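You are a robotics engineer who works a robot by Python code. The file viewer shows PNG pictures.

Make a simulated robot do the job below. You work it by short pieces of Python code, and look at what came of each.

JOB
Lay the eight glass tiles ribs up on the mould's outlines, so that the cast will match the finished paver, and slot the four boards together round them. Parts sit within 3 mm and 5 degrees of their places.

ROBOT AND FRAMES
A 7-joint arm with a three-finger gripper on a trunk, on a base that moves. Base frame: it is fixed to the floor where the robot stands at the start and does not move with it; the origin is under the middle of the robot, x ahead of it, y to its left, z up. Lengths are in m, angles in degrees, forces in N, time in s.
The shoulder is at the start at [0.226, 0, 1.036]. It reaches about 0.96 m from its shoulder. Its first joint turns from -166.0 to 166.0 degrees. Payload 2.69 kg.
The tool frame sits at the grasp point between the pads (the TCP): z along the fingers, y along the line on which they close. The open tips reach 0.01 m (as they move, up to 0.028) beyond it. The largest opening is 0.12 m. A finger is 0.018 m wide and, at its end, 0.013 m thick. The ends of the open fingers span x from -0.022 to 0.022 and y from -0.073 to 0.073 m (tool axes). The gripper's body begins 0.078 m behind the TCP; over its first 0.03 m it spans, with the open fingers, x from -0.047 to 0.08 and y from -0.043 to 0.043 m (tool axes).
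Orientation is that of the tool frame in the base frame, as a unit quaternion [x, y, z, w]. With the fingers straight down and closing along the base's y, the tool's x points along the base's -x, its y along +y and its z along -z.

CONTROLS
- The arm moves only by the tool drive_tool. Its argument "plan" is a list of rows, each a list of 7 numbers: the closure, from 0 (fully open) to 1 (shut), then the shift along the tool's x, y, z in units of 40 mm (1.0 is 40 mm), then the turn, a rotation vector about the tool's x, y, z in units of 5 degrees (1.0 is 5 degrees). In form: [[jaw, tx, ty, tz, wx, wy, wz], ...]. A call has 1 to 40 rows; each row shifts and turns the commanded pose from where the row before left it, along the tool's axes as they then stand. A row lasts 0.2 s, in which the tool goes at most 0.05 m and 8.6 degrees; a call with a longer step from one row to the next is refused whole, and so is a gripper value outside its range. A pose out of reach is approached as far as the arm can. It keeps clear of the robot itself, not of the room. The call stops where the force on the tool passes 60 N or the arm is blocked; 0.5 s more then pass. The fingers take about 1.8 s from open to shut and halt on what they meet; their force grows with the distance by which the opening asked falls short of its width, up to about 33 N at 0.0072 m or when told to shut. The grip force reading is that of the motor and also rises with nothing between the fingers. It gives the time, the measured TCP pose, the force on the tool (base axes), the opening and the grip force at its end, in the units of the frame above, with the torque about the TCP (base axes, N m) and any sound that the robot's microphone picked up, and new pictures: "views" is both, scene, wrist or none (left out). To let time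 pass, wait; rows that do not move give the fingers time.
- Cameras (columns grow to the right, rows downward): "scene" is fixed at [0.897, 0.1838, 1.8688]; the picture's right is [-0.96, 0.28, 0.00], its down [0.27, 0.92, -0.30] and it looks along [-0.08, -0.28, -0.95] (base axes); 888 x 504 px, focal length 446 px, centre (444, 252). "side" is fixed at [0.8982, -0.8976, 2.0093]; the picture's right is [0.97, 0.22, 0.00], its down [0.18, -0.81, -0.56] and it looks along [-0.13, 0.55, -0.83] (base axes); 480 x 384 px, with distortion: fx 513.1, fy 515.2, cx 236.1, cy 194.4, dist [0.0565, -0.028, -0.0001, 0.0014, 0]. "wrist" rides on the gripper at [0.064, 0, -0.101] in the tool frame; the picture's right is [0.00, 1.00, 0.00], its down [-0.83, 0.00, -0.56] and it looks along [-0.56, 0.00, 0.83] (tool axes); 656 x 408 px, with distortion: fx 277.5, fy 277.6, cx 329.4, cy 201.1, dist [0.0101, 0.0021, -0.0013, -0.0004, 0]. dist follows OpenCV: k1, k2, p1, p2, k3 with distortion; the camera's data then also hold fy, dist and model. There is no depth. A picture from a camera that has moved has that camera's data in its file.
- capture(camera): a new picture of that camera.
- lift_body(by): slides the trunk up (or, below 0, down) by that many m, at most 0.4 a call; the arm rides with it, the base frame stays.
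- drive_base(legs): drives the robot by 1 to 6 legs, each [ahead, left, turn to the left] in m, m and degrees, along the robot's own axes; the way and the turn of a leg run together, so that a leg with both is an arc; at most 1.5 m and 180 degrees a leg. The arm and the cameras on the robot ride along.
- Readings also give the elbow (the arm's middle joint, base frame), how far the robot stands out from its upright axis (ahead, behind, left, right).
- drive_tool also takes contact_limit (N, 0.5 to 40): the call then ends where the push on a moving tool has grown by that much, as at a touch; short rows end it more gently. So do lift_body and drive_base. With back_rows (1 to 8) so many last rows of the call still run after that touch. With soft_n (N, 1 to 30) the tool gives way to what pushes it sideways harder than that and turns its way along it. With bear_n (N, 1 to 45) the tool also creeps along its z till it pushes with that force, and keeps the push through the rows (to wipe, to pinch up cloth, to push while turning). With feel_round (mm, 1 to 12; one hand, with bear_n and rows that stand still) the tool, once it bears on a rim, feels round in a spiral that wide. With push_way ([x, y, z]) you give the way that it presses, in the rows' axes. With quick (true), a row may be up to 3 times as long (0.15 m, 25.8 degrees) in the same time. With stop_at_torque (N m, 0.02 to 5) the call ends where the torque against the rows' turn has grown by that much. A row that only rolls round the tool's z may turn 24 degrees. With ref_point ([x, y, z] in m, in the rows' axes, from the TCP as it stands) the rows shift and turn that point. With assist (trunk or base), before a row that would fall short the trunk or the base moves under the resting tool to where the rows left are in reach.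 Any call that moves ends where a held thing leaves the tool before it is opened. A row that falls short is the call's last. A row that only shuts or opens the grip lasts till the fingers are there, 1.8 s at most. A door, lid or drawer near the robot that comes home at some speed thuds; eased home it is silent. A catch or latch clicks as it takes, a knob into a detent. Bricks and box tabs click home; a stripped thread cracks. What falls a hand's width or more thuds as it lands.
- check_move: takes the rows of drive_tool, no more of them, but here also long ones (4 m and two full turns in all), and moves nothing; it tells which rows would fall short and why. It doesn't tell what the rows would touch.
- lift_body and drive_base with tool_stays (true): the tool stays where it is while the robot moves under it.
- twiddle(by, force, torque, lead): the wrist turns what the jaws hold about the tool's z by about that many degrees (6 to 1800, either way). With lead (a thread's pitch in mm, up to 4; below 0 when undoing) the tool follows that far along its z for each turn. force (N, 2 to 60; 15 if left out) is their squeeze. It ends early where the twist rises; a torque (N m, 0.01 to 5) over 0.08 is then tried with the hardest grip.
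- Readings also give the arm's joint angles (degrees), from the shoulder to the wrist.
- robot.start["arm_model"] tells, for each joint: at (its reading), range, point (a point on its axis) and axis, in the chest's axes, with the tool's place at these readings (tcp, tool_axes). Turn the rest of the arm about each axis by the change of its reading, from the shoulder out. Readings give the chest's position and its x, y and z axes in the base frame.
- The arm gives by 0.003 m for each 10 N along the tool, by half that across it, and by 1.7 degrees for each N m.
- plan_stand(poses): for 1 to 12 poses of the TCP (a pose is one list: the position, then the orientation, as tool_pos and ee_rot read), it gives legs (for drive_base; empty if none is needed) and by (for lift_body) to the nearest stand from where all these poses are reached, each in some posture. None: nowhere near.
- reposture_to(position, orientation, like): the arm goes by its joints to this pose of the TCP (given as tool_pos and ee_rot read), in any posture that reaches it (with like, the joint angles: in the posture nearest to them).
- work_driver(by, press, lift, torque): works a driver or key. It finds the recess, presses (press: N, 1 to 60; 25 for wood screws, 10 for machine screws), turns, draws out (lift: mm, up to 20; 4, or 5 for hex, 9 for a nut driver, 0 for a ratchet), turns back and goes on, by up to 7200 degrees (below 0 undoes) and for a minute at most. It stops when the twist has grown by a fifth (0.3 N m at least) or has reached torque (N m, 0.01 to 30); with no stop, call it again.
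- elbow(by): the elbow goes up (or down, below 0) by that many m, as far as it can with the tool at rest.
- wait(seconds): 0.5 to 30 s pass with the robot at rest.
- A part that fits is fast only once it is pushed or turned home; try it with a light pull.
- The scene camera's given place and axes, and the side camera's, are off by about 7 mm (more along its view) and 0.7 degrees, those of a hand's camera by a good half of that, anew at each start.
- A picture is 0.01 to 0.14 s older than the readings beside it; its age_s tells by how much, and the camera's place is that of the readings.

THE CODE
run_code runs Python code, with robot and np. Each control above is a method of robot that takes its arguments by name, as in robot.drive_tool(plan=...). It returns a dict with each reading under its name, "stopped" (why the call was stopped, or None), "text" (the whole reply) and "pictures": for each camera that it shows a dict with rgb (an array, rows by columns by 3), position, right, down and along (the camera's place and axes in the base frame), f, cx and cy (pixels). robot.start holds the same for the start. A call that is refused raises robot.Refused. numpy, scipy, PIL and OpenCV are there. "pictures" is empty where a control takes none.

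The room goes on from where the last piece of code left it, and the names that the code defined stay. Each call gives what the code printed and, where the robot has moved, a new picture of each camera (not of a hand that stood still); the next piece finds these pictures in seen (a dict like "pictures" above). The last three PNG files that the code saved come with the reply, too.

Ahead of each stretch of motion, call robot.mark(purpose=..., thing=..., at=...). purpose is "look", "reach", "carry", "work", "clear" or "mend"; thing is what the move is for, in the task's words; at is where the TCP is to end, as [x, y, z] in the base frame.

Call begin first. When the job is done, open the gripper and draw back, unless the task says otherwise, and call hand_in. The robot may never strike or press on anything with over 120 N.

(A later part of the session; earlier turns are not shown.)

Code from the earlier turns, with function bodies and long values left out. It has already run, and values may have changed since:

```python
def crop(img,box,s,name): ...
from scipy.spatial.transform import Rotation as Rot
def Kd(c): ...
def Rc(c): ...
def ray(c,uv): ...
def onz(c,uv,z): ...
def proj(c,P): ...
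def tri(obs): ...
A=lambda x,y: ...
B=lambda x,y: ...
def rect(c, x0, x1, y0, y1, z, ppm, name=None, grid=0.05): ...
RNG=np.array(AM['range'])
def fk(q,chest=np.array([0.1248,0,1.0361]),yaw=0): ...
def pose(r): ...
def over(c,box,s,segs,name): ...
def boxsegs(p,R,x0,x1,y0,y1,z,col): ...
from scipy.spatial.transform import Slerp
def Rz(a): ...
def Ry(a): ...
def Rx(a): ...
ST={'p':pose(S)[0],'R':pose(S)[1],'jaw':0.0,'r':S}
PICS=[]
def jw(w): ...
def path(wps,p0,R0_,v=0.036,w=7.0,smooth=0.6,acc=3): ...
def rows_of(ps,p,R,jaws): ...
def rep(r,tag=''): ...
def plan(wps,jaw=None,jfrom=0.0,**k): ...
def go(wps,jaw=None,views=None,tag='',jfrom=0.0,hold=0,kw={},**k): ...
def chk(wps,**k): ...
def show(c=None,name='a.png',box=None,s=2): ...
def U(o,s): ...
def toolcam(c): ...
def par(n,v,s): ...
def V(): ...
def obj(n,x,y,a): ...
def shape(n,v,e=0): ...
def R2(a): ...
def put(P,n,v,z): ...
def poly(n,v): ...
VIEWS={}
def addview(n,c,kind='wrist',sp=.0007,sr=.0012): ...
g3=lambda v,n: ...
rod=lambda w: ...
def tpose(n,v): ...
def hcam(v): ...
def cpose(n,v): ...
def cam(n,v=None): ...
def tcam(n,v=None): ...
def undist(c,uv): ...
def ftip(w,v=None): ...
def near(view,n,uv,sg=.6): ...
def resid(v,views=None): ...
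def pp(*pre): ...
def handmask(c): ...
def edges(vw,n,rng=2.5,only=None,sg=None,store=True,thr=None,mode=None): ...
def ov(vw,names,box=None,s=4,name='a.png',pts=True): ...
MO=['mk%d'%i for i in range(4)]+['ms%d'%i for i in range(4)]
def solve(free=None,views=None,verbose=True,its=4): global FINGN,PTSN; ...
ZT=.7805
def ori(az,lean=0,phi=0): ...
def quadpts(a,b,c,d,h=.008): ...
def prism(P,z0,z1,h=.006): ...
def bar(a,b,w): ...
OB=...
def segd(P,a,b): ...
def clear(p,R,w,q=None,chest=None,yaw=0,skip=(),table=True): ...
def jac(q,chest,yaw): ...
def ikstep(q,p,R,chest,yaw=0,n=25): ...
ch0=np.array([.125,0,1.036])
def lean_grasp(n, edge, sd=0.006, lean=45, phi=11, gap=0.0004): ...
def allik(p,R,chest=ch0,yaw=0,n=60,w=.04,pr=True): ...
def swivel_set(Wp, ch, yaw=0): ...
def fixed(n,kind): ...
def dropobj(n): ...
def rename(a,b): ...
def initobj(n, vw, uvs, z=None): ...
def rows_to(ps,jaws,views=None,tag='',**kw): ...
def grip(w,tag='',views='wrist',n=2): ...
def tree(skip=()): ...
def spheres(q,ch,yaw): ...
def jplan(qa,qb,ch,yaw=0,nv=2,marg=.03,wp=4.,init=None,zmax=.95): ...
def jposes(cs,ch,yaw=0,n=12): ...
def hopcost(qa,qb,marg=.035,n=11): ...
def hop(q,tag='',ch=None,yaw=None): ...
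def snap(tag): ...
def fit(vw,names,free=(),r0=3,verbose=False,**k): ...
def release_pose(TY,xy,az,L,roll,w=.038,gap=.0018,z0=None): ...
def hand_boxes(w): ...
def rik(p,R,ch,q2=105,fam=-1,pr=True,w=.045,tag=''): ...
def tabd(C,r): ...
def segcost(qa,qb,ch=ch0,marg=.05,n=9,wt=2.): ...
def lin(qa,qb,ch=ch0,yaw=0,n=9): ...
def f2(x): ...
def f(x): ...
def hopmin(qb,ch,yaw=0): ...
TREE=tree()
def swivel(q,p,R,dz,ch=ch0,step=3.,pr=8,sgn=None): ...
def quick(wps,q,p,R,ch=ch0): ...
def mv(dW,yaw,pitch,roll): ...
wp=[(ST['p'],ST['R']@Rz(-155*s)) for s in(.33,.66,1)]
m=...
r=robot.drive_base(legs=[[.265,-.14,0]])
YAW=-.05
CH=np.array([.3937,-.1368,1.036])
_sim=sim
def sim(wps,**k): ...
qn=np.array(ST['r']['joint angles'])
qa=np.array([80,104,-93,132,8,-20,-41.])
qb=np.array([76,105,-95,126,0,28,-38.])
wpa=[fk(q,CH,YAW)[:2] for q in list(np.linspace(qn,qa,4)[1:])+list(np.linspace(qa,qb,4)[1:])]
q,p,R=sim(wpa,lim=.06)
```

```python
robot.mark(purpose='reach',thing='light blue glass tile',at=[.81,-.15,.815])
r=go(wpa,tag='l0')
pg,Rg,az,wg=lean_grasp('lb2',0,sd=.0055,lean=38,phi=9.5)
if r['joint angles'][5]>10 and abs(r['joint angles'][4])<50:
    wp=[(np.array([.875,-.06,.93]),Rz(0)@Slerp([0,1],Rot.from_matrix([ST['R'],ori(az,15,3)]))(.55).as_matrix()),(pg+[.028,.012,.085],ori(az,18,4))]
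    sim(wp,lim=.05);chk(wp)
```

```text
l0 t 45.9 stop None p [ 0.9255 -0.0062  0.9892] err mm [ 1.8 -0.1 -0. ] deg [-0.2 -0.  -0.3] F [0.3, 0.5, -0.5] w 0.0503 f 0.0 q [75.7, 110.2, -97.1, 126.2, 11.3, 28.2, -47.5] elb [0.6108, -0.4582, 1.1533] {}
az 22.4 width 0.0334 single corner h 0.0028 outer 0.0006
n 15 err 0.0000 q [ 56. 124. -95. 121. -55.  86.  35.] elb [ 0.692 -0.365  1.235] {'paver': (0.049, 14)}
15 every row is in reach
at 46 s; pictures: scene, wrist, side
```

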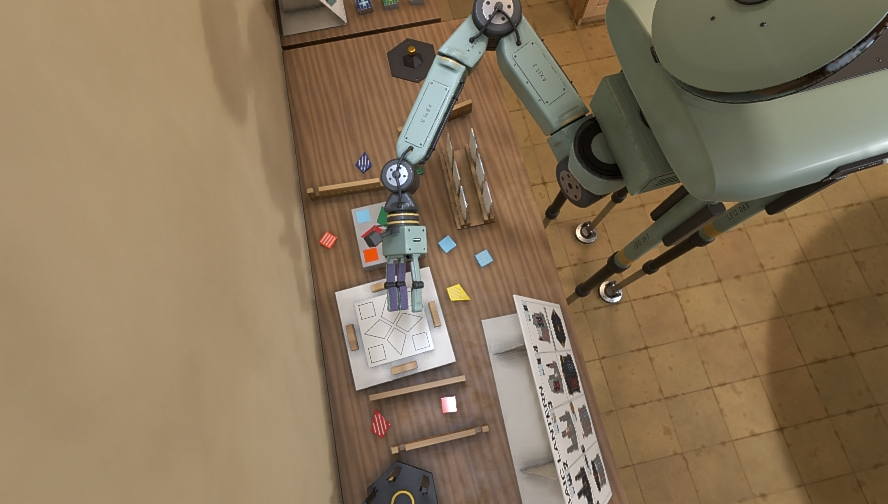

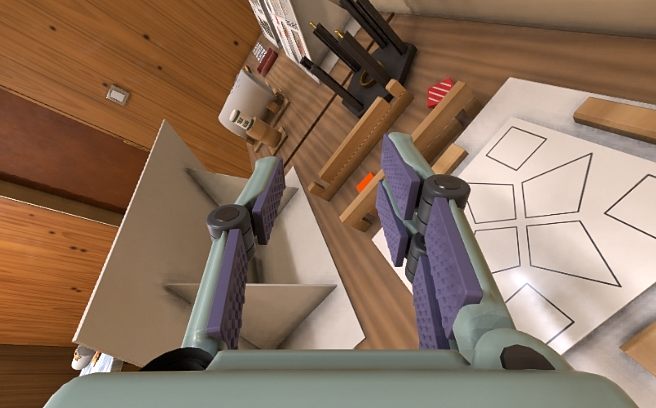

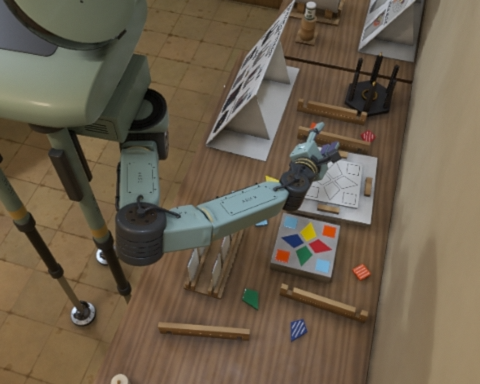

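```python
def useseen(tag):
    rr=ST['r'];p,R=pose(rr);PICS.append(dict(seen['wrist'],tp=p,tR=R,cp=ST['p'].copy(),cR=ST['R'].copy(),w=rr['gripper_width'],tag=tag));addview(tag,PICS[-1])
useseen('l0');fit('l0',MO,r0=4);pp('l0')
wp=[wp[0],(pg+[.022,.009,.075],ori(az,22,5)),(pg+[.003,.001,.022],Rg,.02)]
sim(wp,lim=.05)
r=go(wp,jaw=jw(.043),views='wrist',tag='l1');addview('l1',PICS[-1]);fit('l1',['lb2','lb1','yel'],r0=5)
ov('l1',['lb2','lb1','yel'],box=(100,40,560,300),s=3)
```

```text
l0 {'mk0': 53, 'mk1': 27, 'mk2': 16, 'mk3': 55, 'ms0': 49, 'ms1': 0, 'ms2': 11, 'ms3': 25} pose-cmd mm [ 1.9 -0.9 -0.6]
l0_tx=0.0006(0.0002)  l0_rx=-0.0003(0.0011)  l0_ty=-0.0008(0.0002)  l0_ry=0.0002(0.0011)  l0_tz=-0.0006(0.0002)  l0_rz=0.0003(0.0006)
n 18 err 0.0000 q [  38.  124. -119.  115.  -50.   89.   36.] elb [ 0.757 -0.301  1.221] {'rack': (0.037, 17), 'paver': (0.02, 17), 'mould': (0.048, 17)}
l1 t 51.1 stop None p [ 0.8101 -0.1399  0.8343] err mm [ 0.9  1.3 -0.9] deg [-0.2  0.2 -0. ] F [-0.3, -0.8, -0.1] w 0.0421 f 0.0 q [44.0, 110.1, -105.9, 115.1, -57.6, 101.9, 44.9] elb [0.765, -0.3495, 1.148] {}
l1 {'lb2': 50, 'lb1': 39, 'yel': 24} pose-cmd mm [2.6 0.7 0.1]
at 51 s; pictures: scene, wrist, side, a.png
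```

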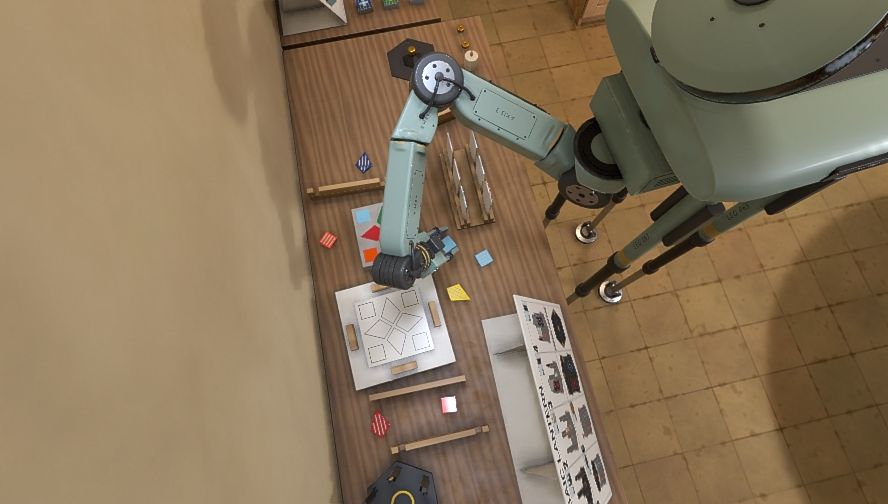

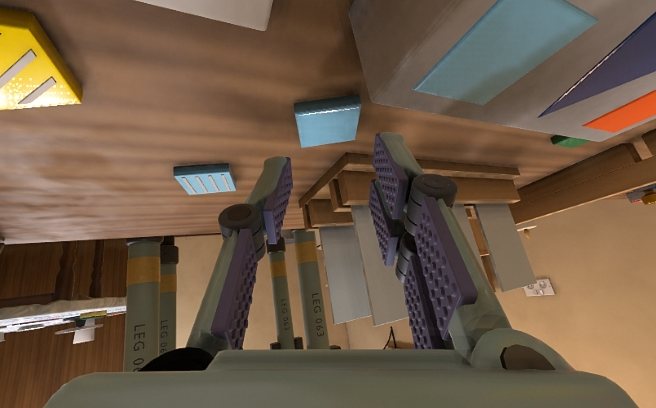

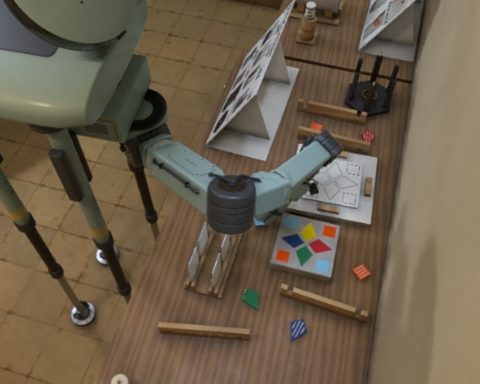

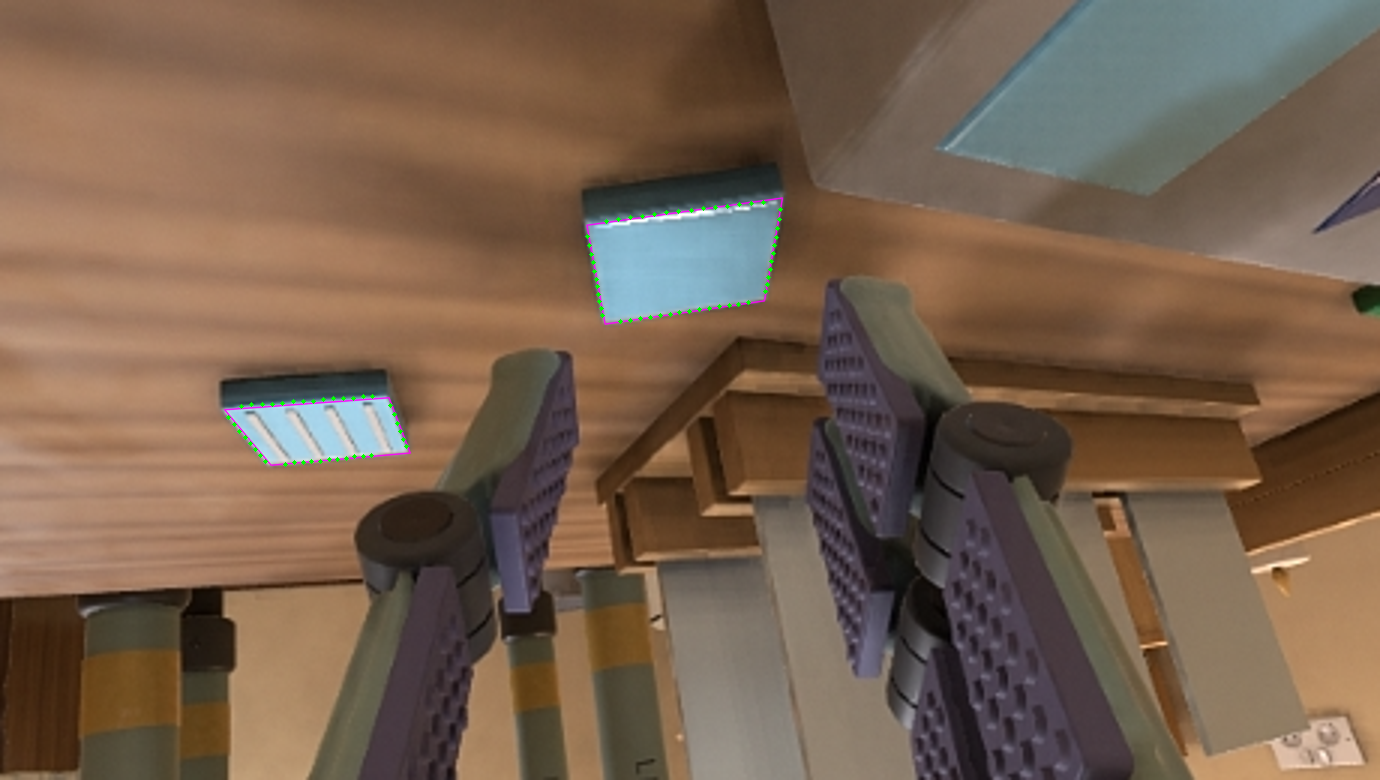

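```python
def sync(vw): ST['p']=tpose(vw,V())[0]
def descend(pg,Rg,w,tag,lim=2.5,over=.0008):
    d=ST['p']-pg;n=max(1,int(np.ceil((d[2]-.003)/.005)));zs=list(np.linspace(d[2],.003,n+1)[1:])+[.0015,.0005,-.0002,-over]
    ps=[(pg+np.r_[d[:2]*max(0,1-(i+1)/max(1,n-1.5)),z],Rg) for i,z in enumerate(zs)]
    rows=rows_of(ps,ST['p'],ST['R'],[jw(w)]*len(ps));r=robot.drive_tool(plan=rows,contact_limit=lim);ST['p'],ST['R']=ps[-1];ST['jaw']=jw(w);rep(r,tag)
    if r['stopped']: ST['p']=np.r_[pg[:2],pose(r)[0][2]]
    return r
sync('l1');pg,Rg,az,wg=lean_grasp('lb2',0,sd=.0055,lean=38,phi=9.5)
r=descend(pg,Rg,.040,'l2');print(pose(r)[0]-pg)
if abs(pose(r)[0][2]-pg[2])<.002:
    r=grip(.030,'l3');addview('l3',PICS[-1]);fit('l3',['lb1','yel']);show(box=(220,100,440,280),s=6)
```

```text
az 22.4 width 0.0334 single corner h 0.0028 outer 0.0006
l2 t 53.0 stop None p [ 0.8031 -0.1426  0.8122] err mm [-3.1 -0.4 -0.2] deg [-0.1  0.1  0.1] F [0.4, 0.0, 0.6] w 0.0397 f 0.1 q [43.8, 108.3, -108.1, 116.0, -59.9, 100.0, 45.6] elb [0.7678, -0.3499, 1.1337] {}
[-0.0031 -0.0004 -0.001 ]
l3 t 54.0 stop None p [ 0.8031 -0.1426  0.8122] err mm [-3.1 -0.4 -0.2] deg [-0.2  0.2 -0. ] F [0.6, -0.5, -0.1] w 0.0343 f 13.2 q [43.8, 108.3, -108.1, 116.0, -59.9, 100.0, 45.7] elb [0.7678, -0.3499, 1.1337] {}
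l3 {'lb1': 31, 'yel': 0} pose-cmd mm [-2.8 -0.6 -0.1]
at 54 s; pictures: scene, wrist, side, a.png
```

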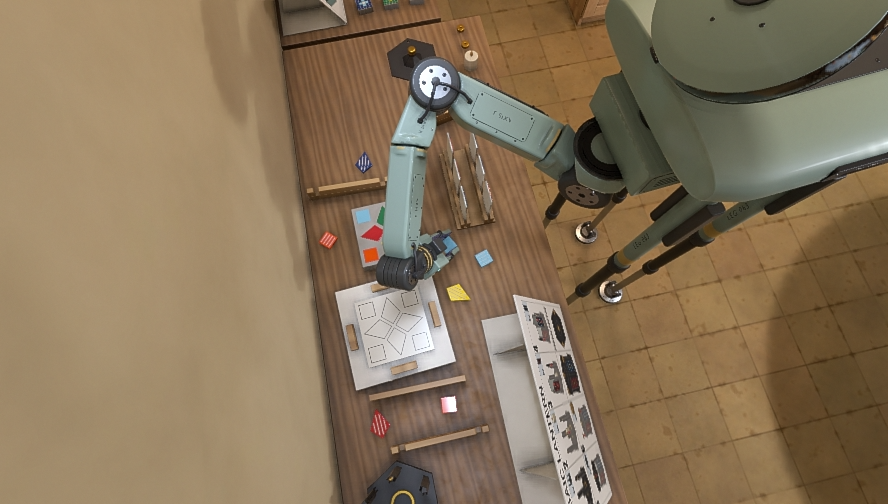

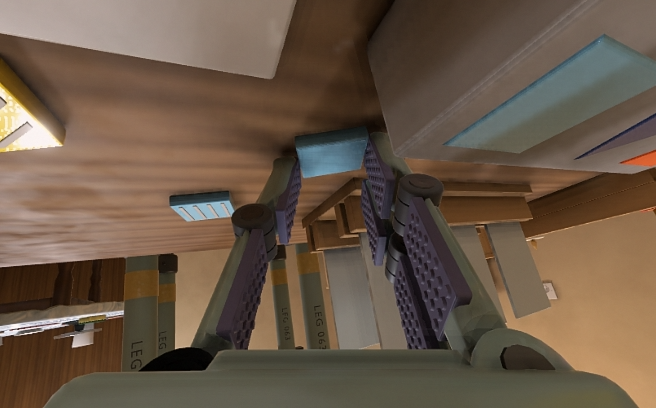

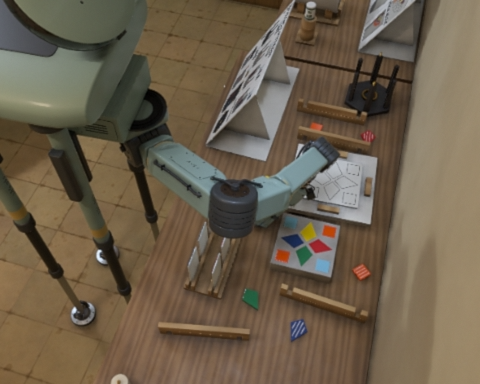

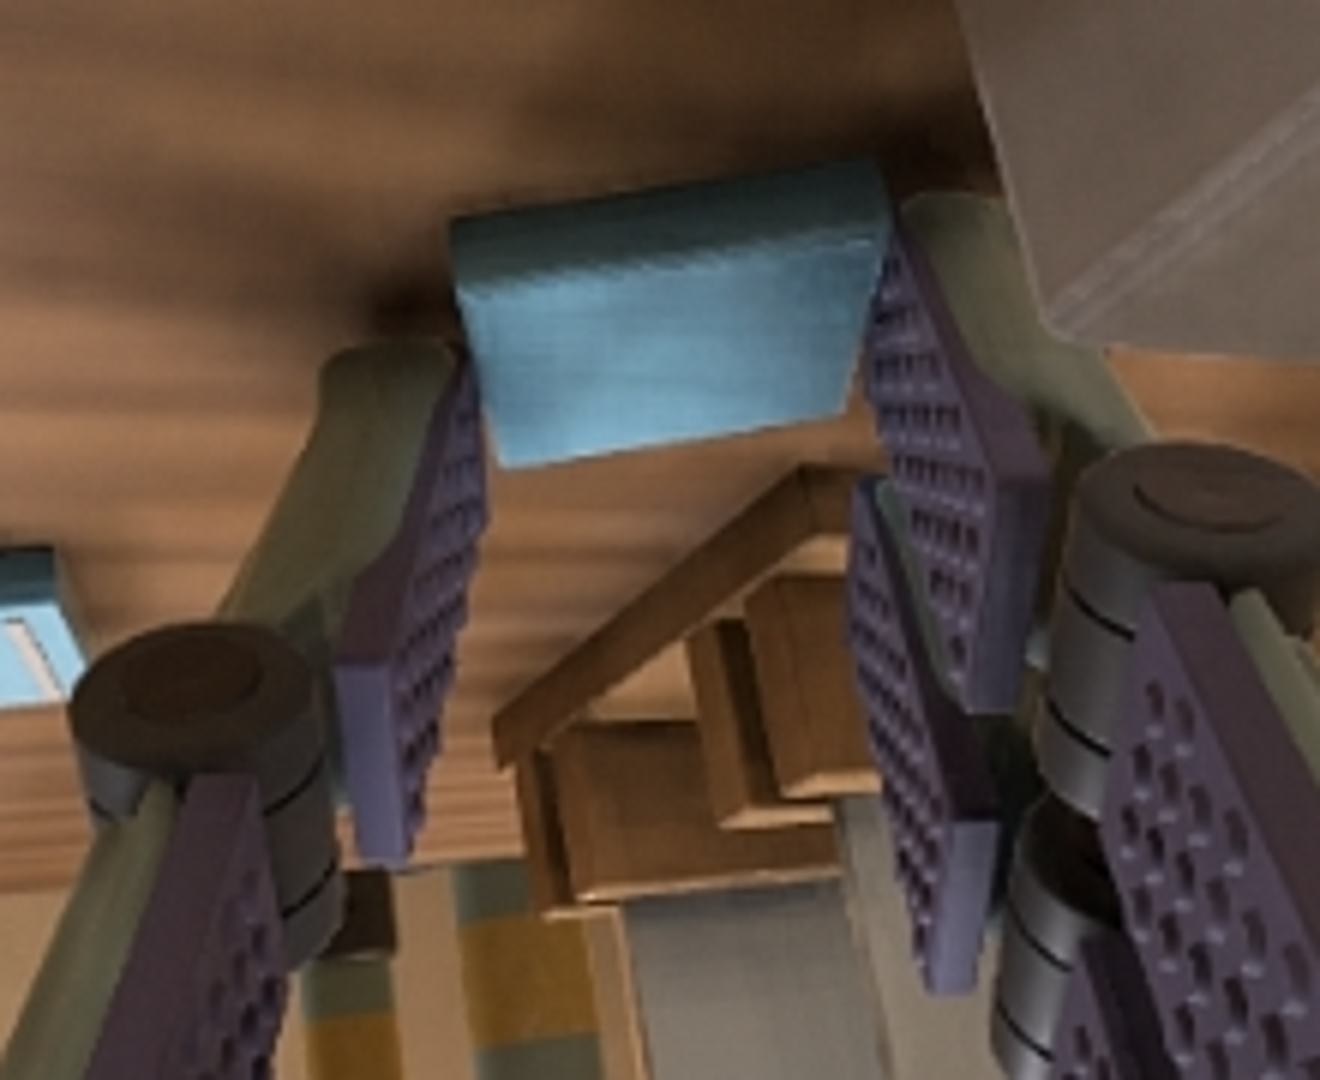

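```python
v=V();ZP=ZT+v['m_hp']
OB['cleat']=np.vstack([prism(put(np.array([[.093,-.032],[.108,-.032],[.108,.032],[.093,.032]])@R2(90*i).T,'m',v,0),ZT+.017,ZT+.030,.004) for i in range(4)]);TREE=tree()
def intool(n,vw):
    pG,RG=tpose(vw,V());top=poly(n,V());return (np.vstack([top,top-[0,0,.0063]])-pG)@RG
TY=intool('lb2','l3');rename('lb2','lb2.0')
pf,Rf=release_pose(TY,[.985,.03],90,72,-11,w=.034,gap=.0028,z0=ZP)
p0=ST['p'];wp=[(p0+[0,.002,.03],ST['R'],.018),(np.array([.845,-.10,.875]),ori(35,15,4)),(np.array([.925,-.02,.89]),ori(65,-28)),(pf+[-.004,-.004,.03],Rf),(pf+[0,0,.008],Rf,.012)]
sim(wp,w=.035);chk(wp)
```

```text
hand [ 2.8  6.6  8.4  4.6  4.9 11.8 21.6 38. ] tile [19.  49.8 41.7 10.9 21.  51.7 43.6 12.8] face normal [ 0.23 -0.93 -0.3 ] angle 108.0
n 25 err 0.0000 q [ 60.  55. -81. 105. -65.  60. -70.] elb [ 0.67  -0.378  0.832] {'rack': (0.023, 0), 'arm-rack': (-0.068, 21), 'paver': (0.013, 4), 'arm-paver': (0.013, 24), 'mould': (0.012, 24), 'cleat': (0.014, 24)}
25 every row is in reach
at 54 s; pictures: scene, wrist, side
```

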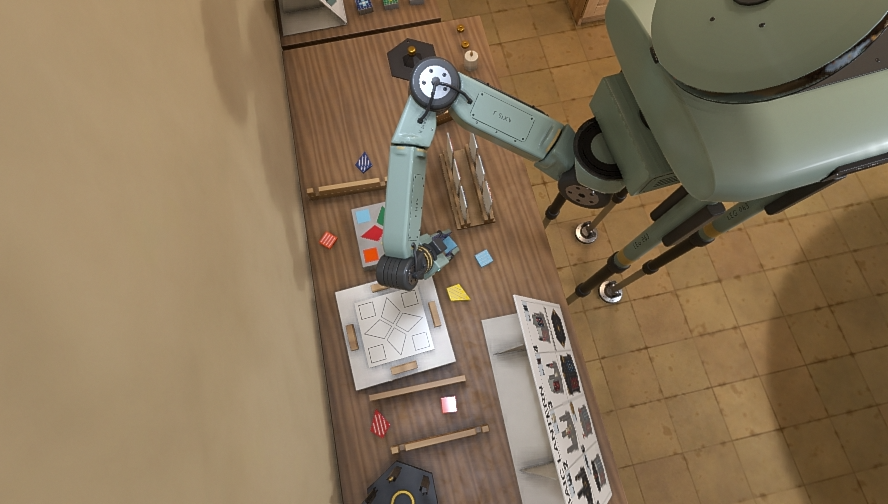

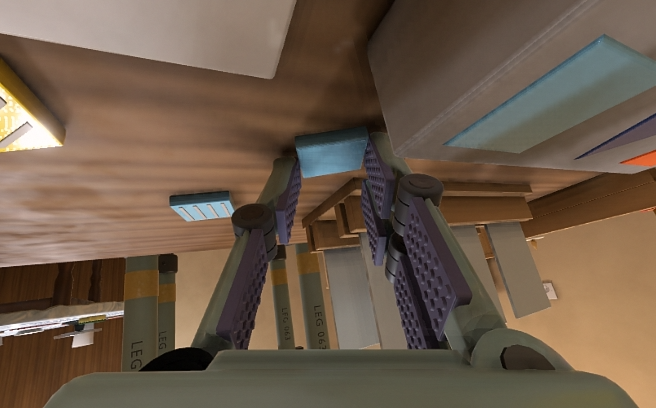

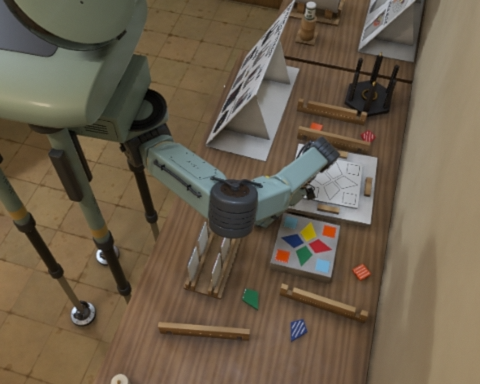

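```python
import io,contextlib
def quiet(f,*a,**k):
    with contextlib.redirect_stdout(io.StringIO()): return f(*a,**k)
def ikreal(q,p,R,ch):
    # least motion, plus a push away from joint ends as seen on the robot
    q,e=ikstep(q,p,R,ch)
    for i in range(2):
        g=np.maximum(0,RNG[:,0]+13-q)-np.maximum(0,q-RNG[:,1]+13)
        if not g.any(): break
        n=np.linalg.svd(jac(q,ch,0)[2])[2][-1];q,e=ikstep(q+n*(n@g)*.5,p,R,ch)
    return q,e
def quick(wps,q,p,R,ch=None,**k):
    ch=CH if ch is None else ch;ma=9;ez=9;em=0;lm=99
    ps=path(wps,p,R,**k)
    for p,R in ps:
        q,e=ikreal(q,p,R,ch);_,_,C,rr=spheres(q,ch,0);ma=min(ma,(TREE.query(C[15:])[0]-rr[15:]).min());ez=min(ez,C[19,2]);em=max(em,e);lm=min(lm,np.minimum(q-RNG[:,0],RNG[:,1]-q).min())
    return q,p,R,dict(n=len(ps),arm=round(float(ma),3),elbz=round(float(ez),3),err=round(float(em),4),lim=round(float(lm)))
qn=np.array(ST['r']['joint angles'])
for az_,x in[(90,.985),(105,.95),(115,.935)]:
    pf,Rf=quiet(release_pose,TY,[x,.03],az_,72,-11,w=.034,gap=.0028,z0=ZP)
    for mid in[(65,-28),(az_,-25),(az_,-40),(az_+20,-35),(30,-35)]:
        wa=[(p0+[0,.002,.03],ST['R'],.018),(np.array([.845,-.10,.875]),ori(40,15,4)),(np.array([x-.03,-.0,.88]),ori(*mid))];wb=[(pf+[0,-.004,.025],Rf),(pf+[0,0,.008],Rf,.012)]
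        print(az_,mid,'direct',quick(wa+wb,qn,ST['p'],ST['R'])[3],end=' ')
        q,p,R,i1=quick(wa,qn,ST['p'],ST['R']);q2=quiet(swivel,q,p,R,1.20-fk(q,CH)[2][3][2],CH,pr=0);q3,_,_,i2=quick(wb,q2,p,R);print('split',i1['elbz'],q2.round(0),i2,q3.round(0))
```

```text
90 (65, -28) direct {'n': 25, 'arm': -0.068, 'elbz': 0.831, 'err': 0.0, 'lim': 13} split 1.053 [ 55. 118. -98. 120. -65.  42.  -8.] {'n': 11, 'arm': -0.048, 'elbz': 0.887, 'err': 0.0, 'lim': 9} [ 62.  66. -90. 105. -53.  50. -77.]
90 (90, -25) direct {'n': 26, 'arm': -0.068, 'elbz': 0.824, 'err': 0.0, 'lim': 13} split 1.034 [  50.  119. -102.  111.  -47.   51.  -46.] {'n': 11, 'arm': -0.024, 'elbz': 0.929, 'err': 0.0, 'lim': 7} [ 61.  73. -95. 105. -42.  45. -84.]
90 (90, -40) direct {'n': 25, 'arm': -0.068, 'elbz': 0.823, 'err': 0.0, 'lim': 13} split 0.976 [  54.  120. -108.  112.  -25.   40.  -69.] {'n': 9, 'arm': 0.023, 'elbz': 0.986, 'err': 0.0, 'lim': 7} [  60.   83. -103.  105.  -25.   39.  -97.]
90 (110, -35) direct {'n': 28, 'arm': -0.067, 'elbz': 0.82, 'err': 0.0, 'lim': 13} split 0.989 [  46.  119. -111.  102.  -24.   57.  -84.] {'n': 10, 'arm': 0.036, 'elbz': 1.002, 'err': 0.0, 'lim': 7} [  59.   86. -105.  105.  -19.   38. -101.]
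90 (30, -35) direct {'n': 28, 'arm': -0.058, 'elbz': 0.867, 'err': 0.0, 'lim': 13} split 1.109 [  55.  119.  -97.  133. -105.   44.   62.] {'n': 14, 'arm': -0.051, 'elbz': 0.881, 'err': 0.0, 'lim': 8} [ 62.  64. -89. 105. -54.  51. -76.]
105 (65, -28) direct {'n': 26, 'arm': -0.057, 'elbz': 0.839, 'err': 0.0, 'lim': 13} split 1.056 [ 59. 118. -95. 127. -69.  42.  -2.] {'n': 13, 'arm': -0.043, 'elbz': 0.885, 'err': 0.0, 'lim': 9} [ 58.  65. -87. 100. -47.  66. -85.]
105 (105, -25) direct {'n': 28, 'arm': -0.055, 'elbz': 0.831, 'err': 0.0, 'lim': 13} split 1.024 [  50.  119. -102.  113.  -42.   55.  -61.] {'n': 11, 'arm': -0.017, 'elbz': 0.95, 'err': 0.0, 'lim': 7} [ 57.  77. -97. 100. -32.  58. -96.]
105 (105, -40) direct {'n': 27, 'arm': -0.055, 'elbz': 0.83, 'err': 0.0, 'lim': 13} split 0.967 [  53.  120. -109.  111.  -21.   50.  -83.] {'n': 9, 'arm': 0.037, 'elbz': 1.008, 'err': 0.0, 'lim': 7} [  55.   87. -105.  100.  -17.   54. -107.]
105 (125, -35) direct {'n': 30, 'arm': -0.067, 'elbz': 0.829, 'err': 0.0, 'lim': 13} split 0.986 [  44.  120. -111.  102.  -24.   64.  -95.] {'n': 10, 'arm': 0.048, 'elbz': 1.019, 'err': 0.0, 'lim': 6} [  55.   89. -107.  100.  -14.   53. -110.]
105 (30, -35) direct {'n': 29, 'arm': -0.05, 'elbz': 0.869, 'err': 0.0, 'lim': 8} split 1.115 [  58.  118.  -94.  139. -108.   47.   67.] {'n': 16, 'arm': -0.044, 'elbz': 0.882, 'err': 0.0, 'lim': 8} [ 58.  64. -86. 100. -48.  66. -85.]
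115 (65, -28) direct {'n': 27, 'arm': -0.054, 'elbz': 0.848, 'err': 0.0, 'lim': 13} split 1.057 [ 60. 118. -94. 130. -70.  41.  -0.] {'n': 14, 'arm': -0.063, 'elbz': 0.891, 'err': 0.0, 'lim': 9} [ 54.  66. -86.  95. -44.  75. -90.]
115 (115, -25) direct {'n': 29, 'arm': -0.068, 'elbz': 0.842, 'err': 0.0, 'lim': 13} split 1.018 [  49.  119. -101.  112.  -41.   59.  -70.] {'n': 11, 'arm': -0.009, 'elbz': 0.963, 'err': 0.0, 'lim': 8} [  53.   79.  -98.   95.  -28.   67. -102.]
115 (115, -40) direct {'n': 28, 'arm': -0.067, 'elbz': 0.84, 'err': 0.0, 'lim': 13} split 0.964 [  50.  120. -110.  109.  -20.   56.  -91.] {'n': 9, 'arm': 0.05, 'elbz': 1.022, 'err': 0.0, 'lim': 7} [  51.   89. -108.   95.  -14.   63. -113.]
115 (135, -35) direct {'n': 31, 'arm': -0.066, 'elbz': 0.841, 'err': 0.0, 'lim': 13} split 0.985 [  42.  119. -110.  102.  -25.   69. -101.] {'n': 10, 'arm': 0.052, 'elbz': 1.024, 'err': 0.0, 'lim': 7} [  51.   90. -108.   95.  -13.   63. -113.]
115 (30, -35) direct {'n': 31, 'arm': -0.06, 'elbz': 0.874, 'err': 0.0, 'lim': 6} split 1.117 [  58.  119.  -93.  141. -109.   47.   69.] {'n': 17, 'arm': -0.062, 'elbz': 0.887, 'err': 0.0, 'lim': 6} [ 53.  65. -85.  95. -45.  76. -90.]
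at 54 s; pictures: none, as the robot has not moved
```

```python
def roll_path(q0_,dq,ch,Wp,n=14):
    # follow a wrist-joint path under the least-motion rule; Wp: wrist points
    pass
pf,Rf=quiet(release_pose,TY,[.96,.03],100,72,-11,w=.034,gap=.0028,z0=ZP)
def Rdir(az_dir,lean,camaz):
    # tool tilted by lean toward azimuth az_dir, starting from upright with the camera at camaz
    a=np.radians(az_dir);return Rot.from_rotvec(np.radians(lean)*np.array([np.sin(a),-np.cos(a),0])).as_matrix()@ori(camaz)
print((Rdir(90,72,90)-ori(90,-72)).round(3).max())
for m1,m2 in[((0,0,110),(100,35,200)),((0,0,120),(100,40,160)),((0,20,100),(100,40,150)),((-20,30,110),(90,45,160)),((0,0,100),(130,45,150)),((0,0,100),(150,45,120)),((180,20,90),(140,55,100)),((180,30,60),(140,60,60))]:
    wa=[(p0+[0,.002,.03],ST['R'],.018),(np.array([.86,-.09,.89]),Rdir(*m1)),(np.array([.92,.0,.885]),Rdir(*m2))];wb=[(pf+[0,-.004,.025],Rf),(pf+[0,0,.008],Rf,.012)]
    q,p,R,i=quick(wa+wb,qn,ST['p'],ST['R']);print(m1,m2,i,q.round(0),fk(q,CH)[2][3].round(2))
```

```text
-0.0
(0, 0, 110) (100, 35, 200) {'n': 47, 'arm': -0.068, 'elbz': 0.853, 'err': 0.0, 'lim': 13} [ 59.  59. -82. 102. -56.  66. -79.] [ 0.68 -0.38  0.85]
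(0, 0, 120) (100, 40, 160) {'n': 37, 'arm': -0.062, 'elbz': 0.833, 'err': 0.0, 'lim': 13} [ 58.  55. -79. 102. -60.  69. -76.] [ 0.68 -0.37  0.83]
(0, 20, 100) (100, 40, 150) {'n': 35, 'arm': -0.057, 'elbz': 0.857, 'err': 0.0, 'lim': 5} [ 59.  59. -83. 102. -55.  65. -79.] [ 0.68 -0.39  0.86]
(-20, 30, 110) (90, 45, 160) {'n': 38, 'arm': -0.051, 'elbz': 0.877, 'err': 0.0, 'lim': 1} [ 59.  63. -87. 102. -51.  62. -82.] [ 0.69 -0.4   0.88]
(0, 0, 100) (130, 45, 150) {'n': 34, 'arm': -0.067, 'elbz': 0.831, 'err': 0.0, 'lim': 13} [ 58.  54. -78. 102. -61.  70. -76.] [ 0.68 -0.37  0.83]
(0, 0, 100) (150, 45, 120) {'n': 33, 'arm': -0.066, 'elbz': 0.828, 'err': 0.0, 'lim': 13} [ 58.  54. -78. 102. -61.  70. -76.] [ 0.68 -0.37  0.83]
(180, 20, 90) (140, 55, 100) {'n': 30, 'arm': -0.067, 'elbz': 0.818, 'err': 0.0, 'lim': 13} [ 57.  51. -75. 102. -64.  72. -74.] [ 0.68 -0.36  0.82]
(180, 30, 60) (140, 60, 60) {'n': 30, 'arm': -0.066, 'elbz': 0.82, 'err': 0.0, 'lim': 12} [ 57.  52. -76. 102. -63.  72. -75.] [ 0.68 -0.36  0.82]
at 54 s; pictures: none, as the robot has not moved
```

```python
def qnow(): return np.array(ST['r']['joint angles'])
def safe(wps,armmin=.04,**k):
    q,p,R,i=quick(wps,qnow(),ST['p'],ST['R'],**k);print('  pred',i,q.round(0));return i['arm']>=armmin and i['err']<1e-3
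def lift(z=1.185):
    by=z-ST['r']['elbow'][2]
    if by>.025: r=robot.elbow(by=float(by));rep(r,'elb')
AZF=100
pf,Rf=release_pose(TY,[.97,.03],AZF,72,-11,w=.034,gap=.0028,z0=ZP)
wa=[(p0+[0,.002,.03],ST['R'],.018),(np.array([.845,-.10,.875]),ori(45,15,4)),(np.array([.93,-.01,.885]),ori(AZF,-20))]
wb=[(np.array([.96,.02,.875]),Rz(AZF)@Rx(-6)@ori(0,-52))]
wc=[(pf+[0,-.002,.025],Rf),(pf+[0,0,.008],Rf,.012)]
q,p,R=qn,ST['p'],ST['R']
for w_ in(wa,wb,wc):
    sim(w_,q=q,p=p,R=R,w=.035);q,p,R,i=quick(w_,q,p,R);print(i,q.round(0));q=quiet(swivel,q,p,R,1.185-fk(q,CH)[2][3][2],CH,pr=0)
```

```text
hand [ 2.8  6.6  8.4  4.6  4.9 11.8 21.6 38. ] tile [19.  49.8 41.7 10.9 21.  51.7 43.6 12.8] face normal [ 0.38 -0.87 -0.3 ] angle 108.0
n 18 err 0.0000 q [ 50.  91. -80. 113. -73.  83. -37.] elb [ 0.752 -0.39   1.047] {'rack': (0.023, 0), 'paver': (0.013, 4)}
{'n': 18, 'arm': 0.074, 'elbz': 1.046, 'err': 0.0, 'lim': 13} [ 50.  91. -80. 113. -74.  83. -37.]
n 7 err 0.0000 q [ 57.  91. -94. 107. -45.  53. -69.] elb [ 0.72  -0.419  1.043] {}
{'n': 7, 'arm': 0.068, 'elbz': 1.038, 'err': 0.0, 'lim': 10} [ 57.  91. -93. 107. -46.  54. -69.]
n 7 err 0.0000 q [  53.   95. -113.   99.   -1.   48. -118.] elb [ 0.738 -0.403  1.057] {'mould': (0.012, 6), 'cleat': (0.013, 6)}
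{'n': 7, 'arm': 0.07, 'elbz': 1.054, 'err': 0.0, 'lim': 9} [  53.   95. -113.   99.   -2.   48. -117.]
at 54 s; pictures: none, as the robot has not moved
```

```python
robot.mark(purpose='carry',thing='light blue glass tile',at=pf.tolist())
r=go(wa,views='wrist',tag='l4');addview('l4',PICS[-1]);show(name='a.png')
ok=not r['stopped'] and r['finger_force']>8
if ok: lift();ok=safe(wb)
if ok: r=go(wb,tag='l5');ok=not r['stopped']
if ok: lift();ok=safe(wc)
if ok:
    r=go(wc,views='wrist',tag='l6');addview('l6',PICS[-1]);fit('l6',['mk0','mk2','ms0','ms1','ms2','ms3','mk3'],r0=4);ov('l6',MO+['pad','base'],box=(0,0,656,408),s=2,name='b.png')
```

```text
l4 t 58.0 stop None p [ 0.9264 -0.0092  0.8847] err mm [-3.6  0.8 -0.3] deg [-0.1  0.2 -0.1] F [-0.4, -0.4, -0.1] w 0.0343 f 12.6 q [50.1, 91.2, -79.5, 113.0, -72.9, 83.1, -36.0] elb [0.7534, -0.3912, 1.0439] {}
elb t 59.3 stop None p [ 0.9265 -0.0096  0.8845] err mm [-3.5  0.4 -0.5] deg [-0.1  0.1 -0.4] F [0.3, 1.2, -0.2] w 0.0343 f 12.6 q [51.3, 113.8, -94.6, 113.1, -54.7, 62.6, -46.3] elb [0.7276, -0.3746, 1.176] {}
  pred {'n': 7, 'arm': 0.058, 'elbz': 1.028, 'err': 0.0, 'lim': 12} [ 57.  89. -92. 107. -48.  55. -67.]
l5 t 61.1 stop None p [0.9577 0.0196 0.8751] err mm [-2.3 -0.4  0.1] deg [ 0.1  0.1 -0.1] F [-0.4, 0.1, 0.5] w 0.0343 f 12.9 q [57.4, 86.8, -89.6, 107.7, -51.2, 56.8, -64.9] elb [0.7179, -0.4191, 1.0128] {}
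elb t 62.5 stop None p [0.9575 0.021  0.874 ] err mm [-2.5  1.  -1. ] deg [-0.1 -0.  -0.1] F [0.0, -0.2, 0.2] w 0.0343 f 13.2 q [51.3, 116.4, -113.6, 107.9, -5.2, 41.9, -99.9] elb [0.727, -0.3746, 1.1791] {}
  pred {'n': 7, 'arm': 0.069, 'elbz': 1.048, 'err': 0.0, 'lim': 10} [  53.   94. -112.   99.   -4.   48. -116.]
l6 t 64.3 stop None p [0.9669 0.0293 0.8403] err mm [-3.1 -0.7 -1.3] deg [ 0.   0.1 -0.2] F [0.1, 0.9, 0.0] w 0.0343 f 13.2 q [54.6, 92.2, -109.6, 100.4, -7.8, 47.7, -112.3] elb [0.7302, -0.4111, 1.0335] {}
l6 {'mk0': 23, 'mk2': 23, 'ms0': 0, 'ms1': 22, 'ms2': 11, 'ms3': 0, 'mk3': 25} pose-cmd mm [-0.9 -1.2 -0.6]
at 64 s; pictures: scene, wrist, side, a.png, b.png
```

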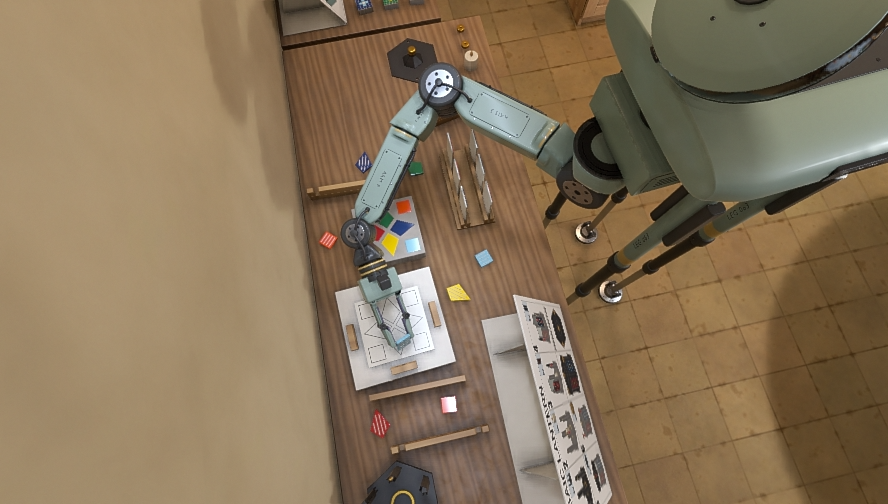

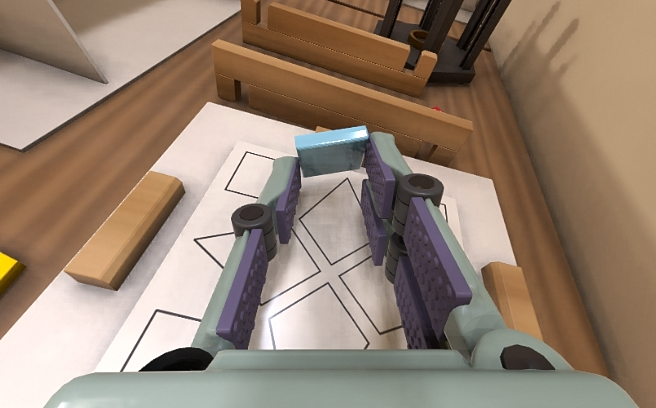

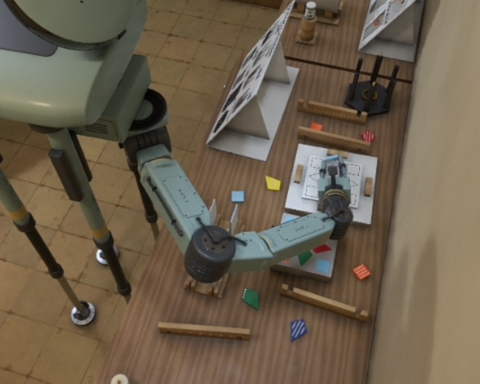

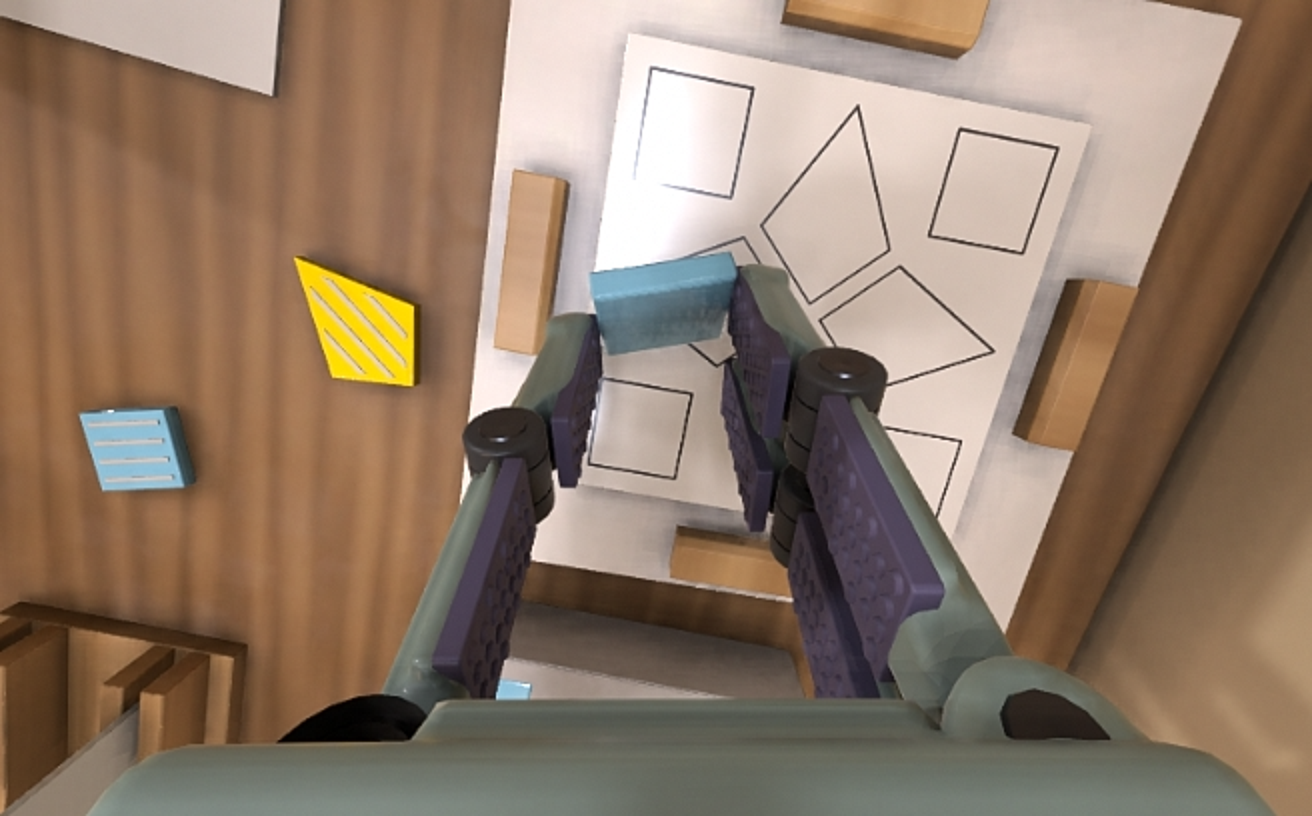

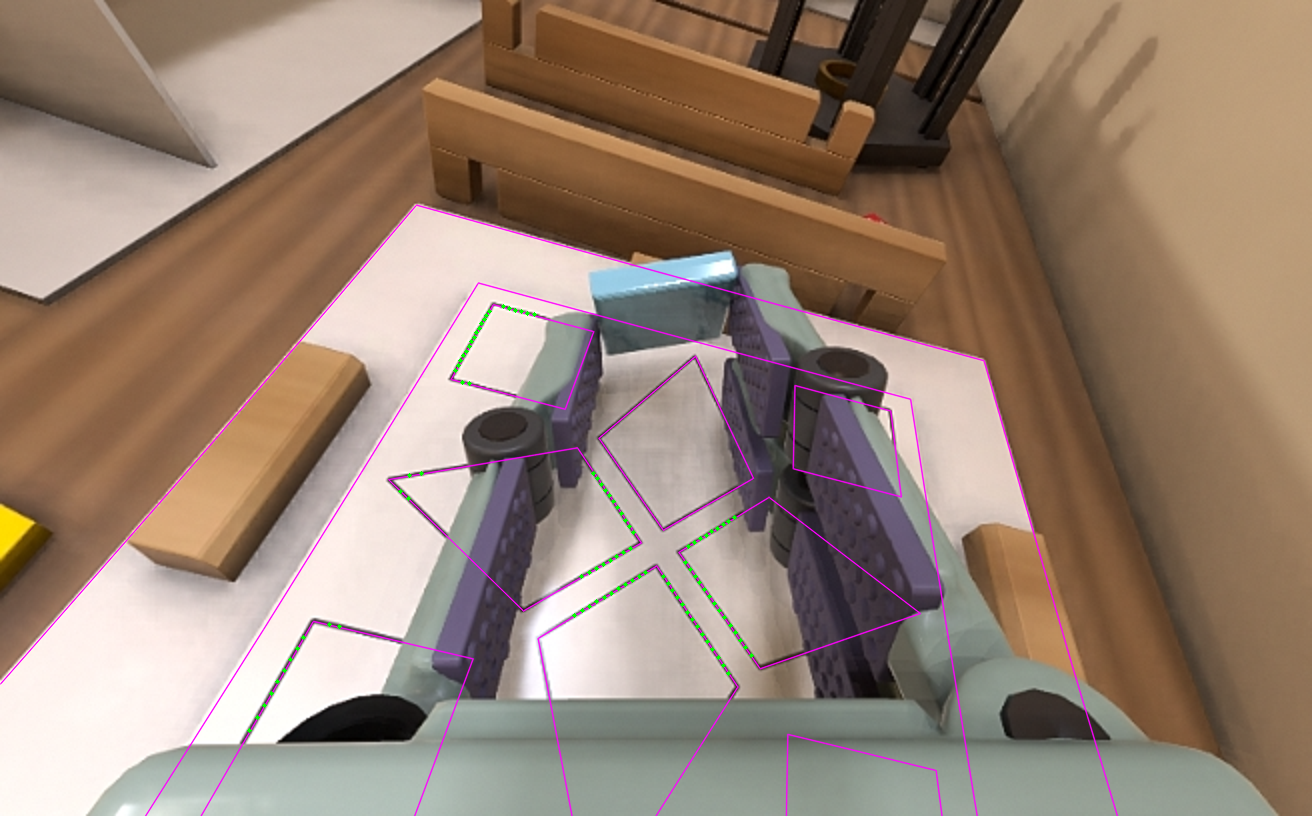

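```python
for k in 'xy': par('bo_t'+k,0,.004)
par('bo_tz',0,.0007)
_addview=addview
def addview(n,c,kind='wrist',sp=.0009,sr=.0015):
    c=_addview(n,c,kind,sp,sr);c['bo']=True;return c
for n in['l0','l1','l3','l4','l6']: VIEWS[n]['bo']=True
def tpose(n,v):
    c=VIEWS[n];return c['p_']+g3(v,n+'_t')+(g3(v,'bo_t') if c.get('bo') else 0),rod(g3(v,n+'_r'))@c['R_']
def settle_release(pf,Rf,w,tag,thing):
    d=ST['p']-pf
    r=rows_to([(pf+np.r_[d[:2],z],Rf) for z in[d[2]*.62,d[2]*.3,d[2]*.1,0]],[ST['jaw']]*4,None,tag+'a',contact_limit=3)
    robot.mark(purpose='work',thing=thing,at=pf.tolist())
    r=grip(w,tag,'wrist',n=2);addview(tag,PICS[-1]);return r
sync('l6');r=settle_release(pf,Rf,.058,'l7','light blue glass tile');show()
```

```text
l7a t 65.5 stop None p [0.9671 0.0291 0.8346] err mm [-2.   0.3  1. ] deg [-0.2  0.  -0.2] F [0.8, -0.5, -0.4] w 0.0343 f 12.8 q [54.6, 91.5, -110.0, 100.1, -8.3, 47.7, -112.7] elb [0.7318, -0.4114, 1.0304] {}
l7 t 66.5 stop None p [0.9672 0.029  0.8346] err mm [-1.9  0.2  1. ] deg [-0.2  0.  -0.2] F [0.0, -0.2, 0.2] w 0.0581 f 0.0 q [54.6, 91.5, -110.0, 100.1, -8.3, 47.7, -112.7] elb [0.7318, -0.4114, 1.0304] {}
at 67 s; pictures: scene, wrist, side, a.png
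```

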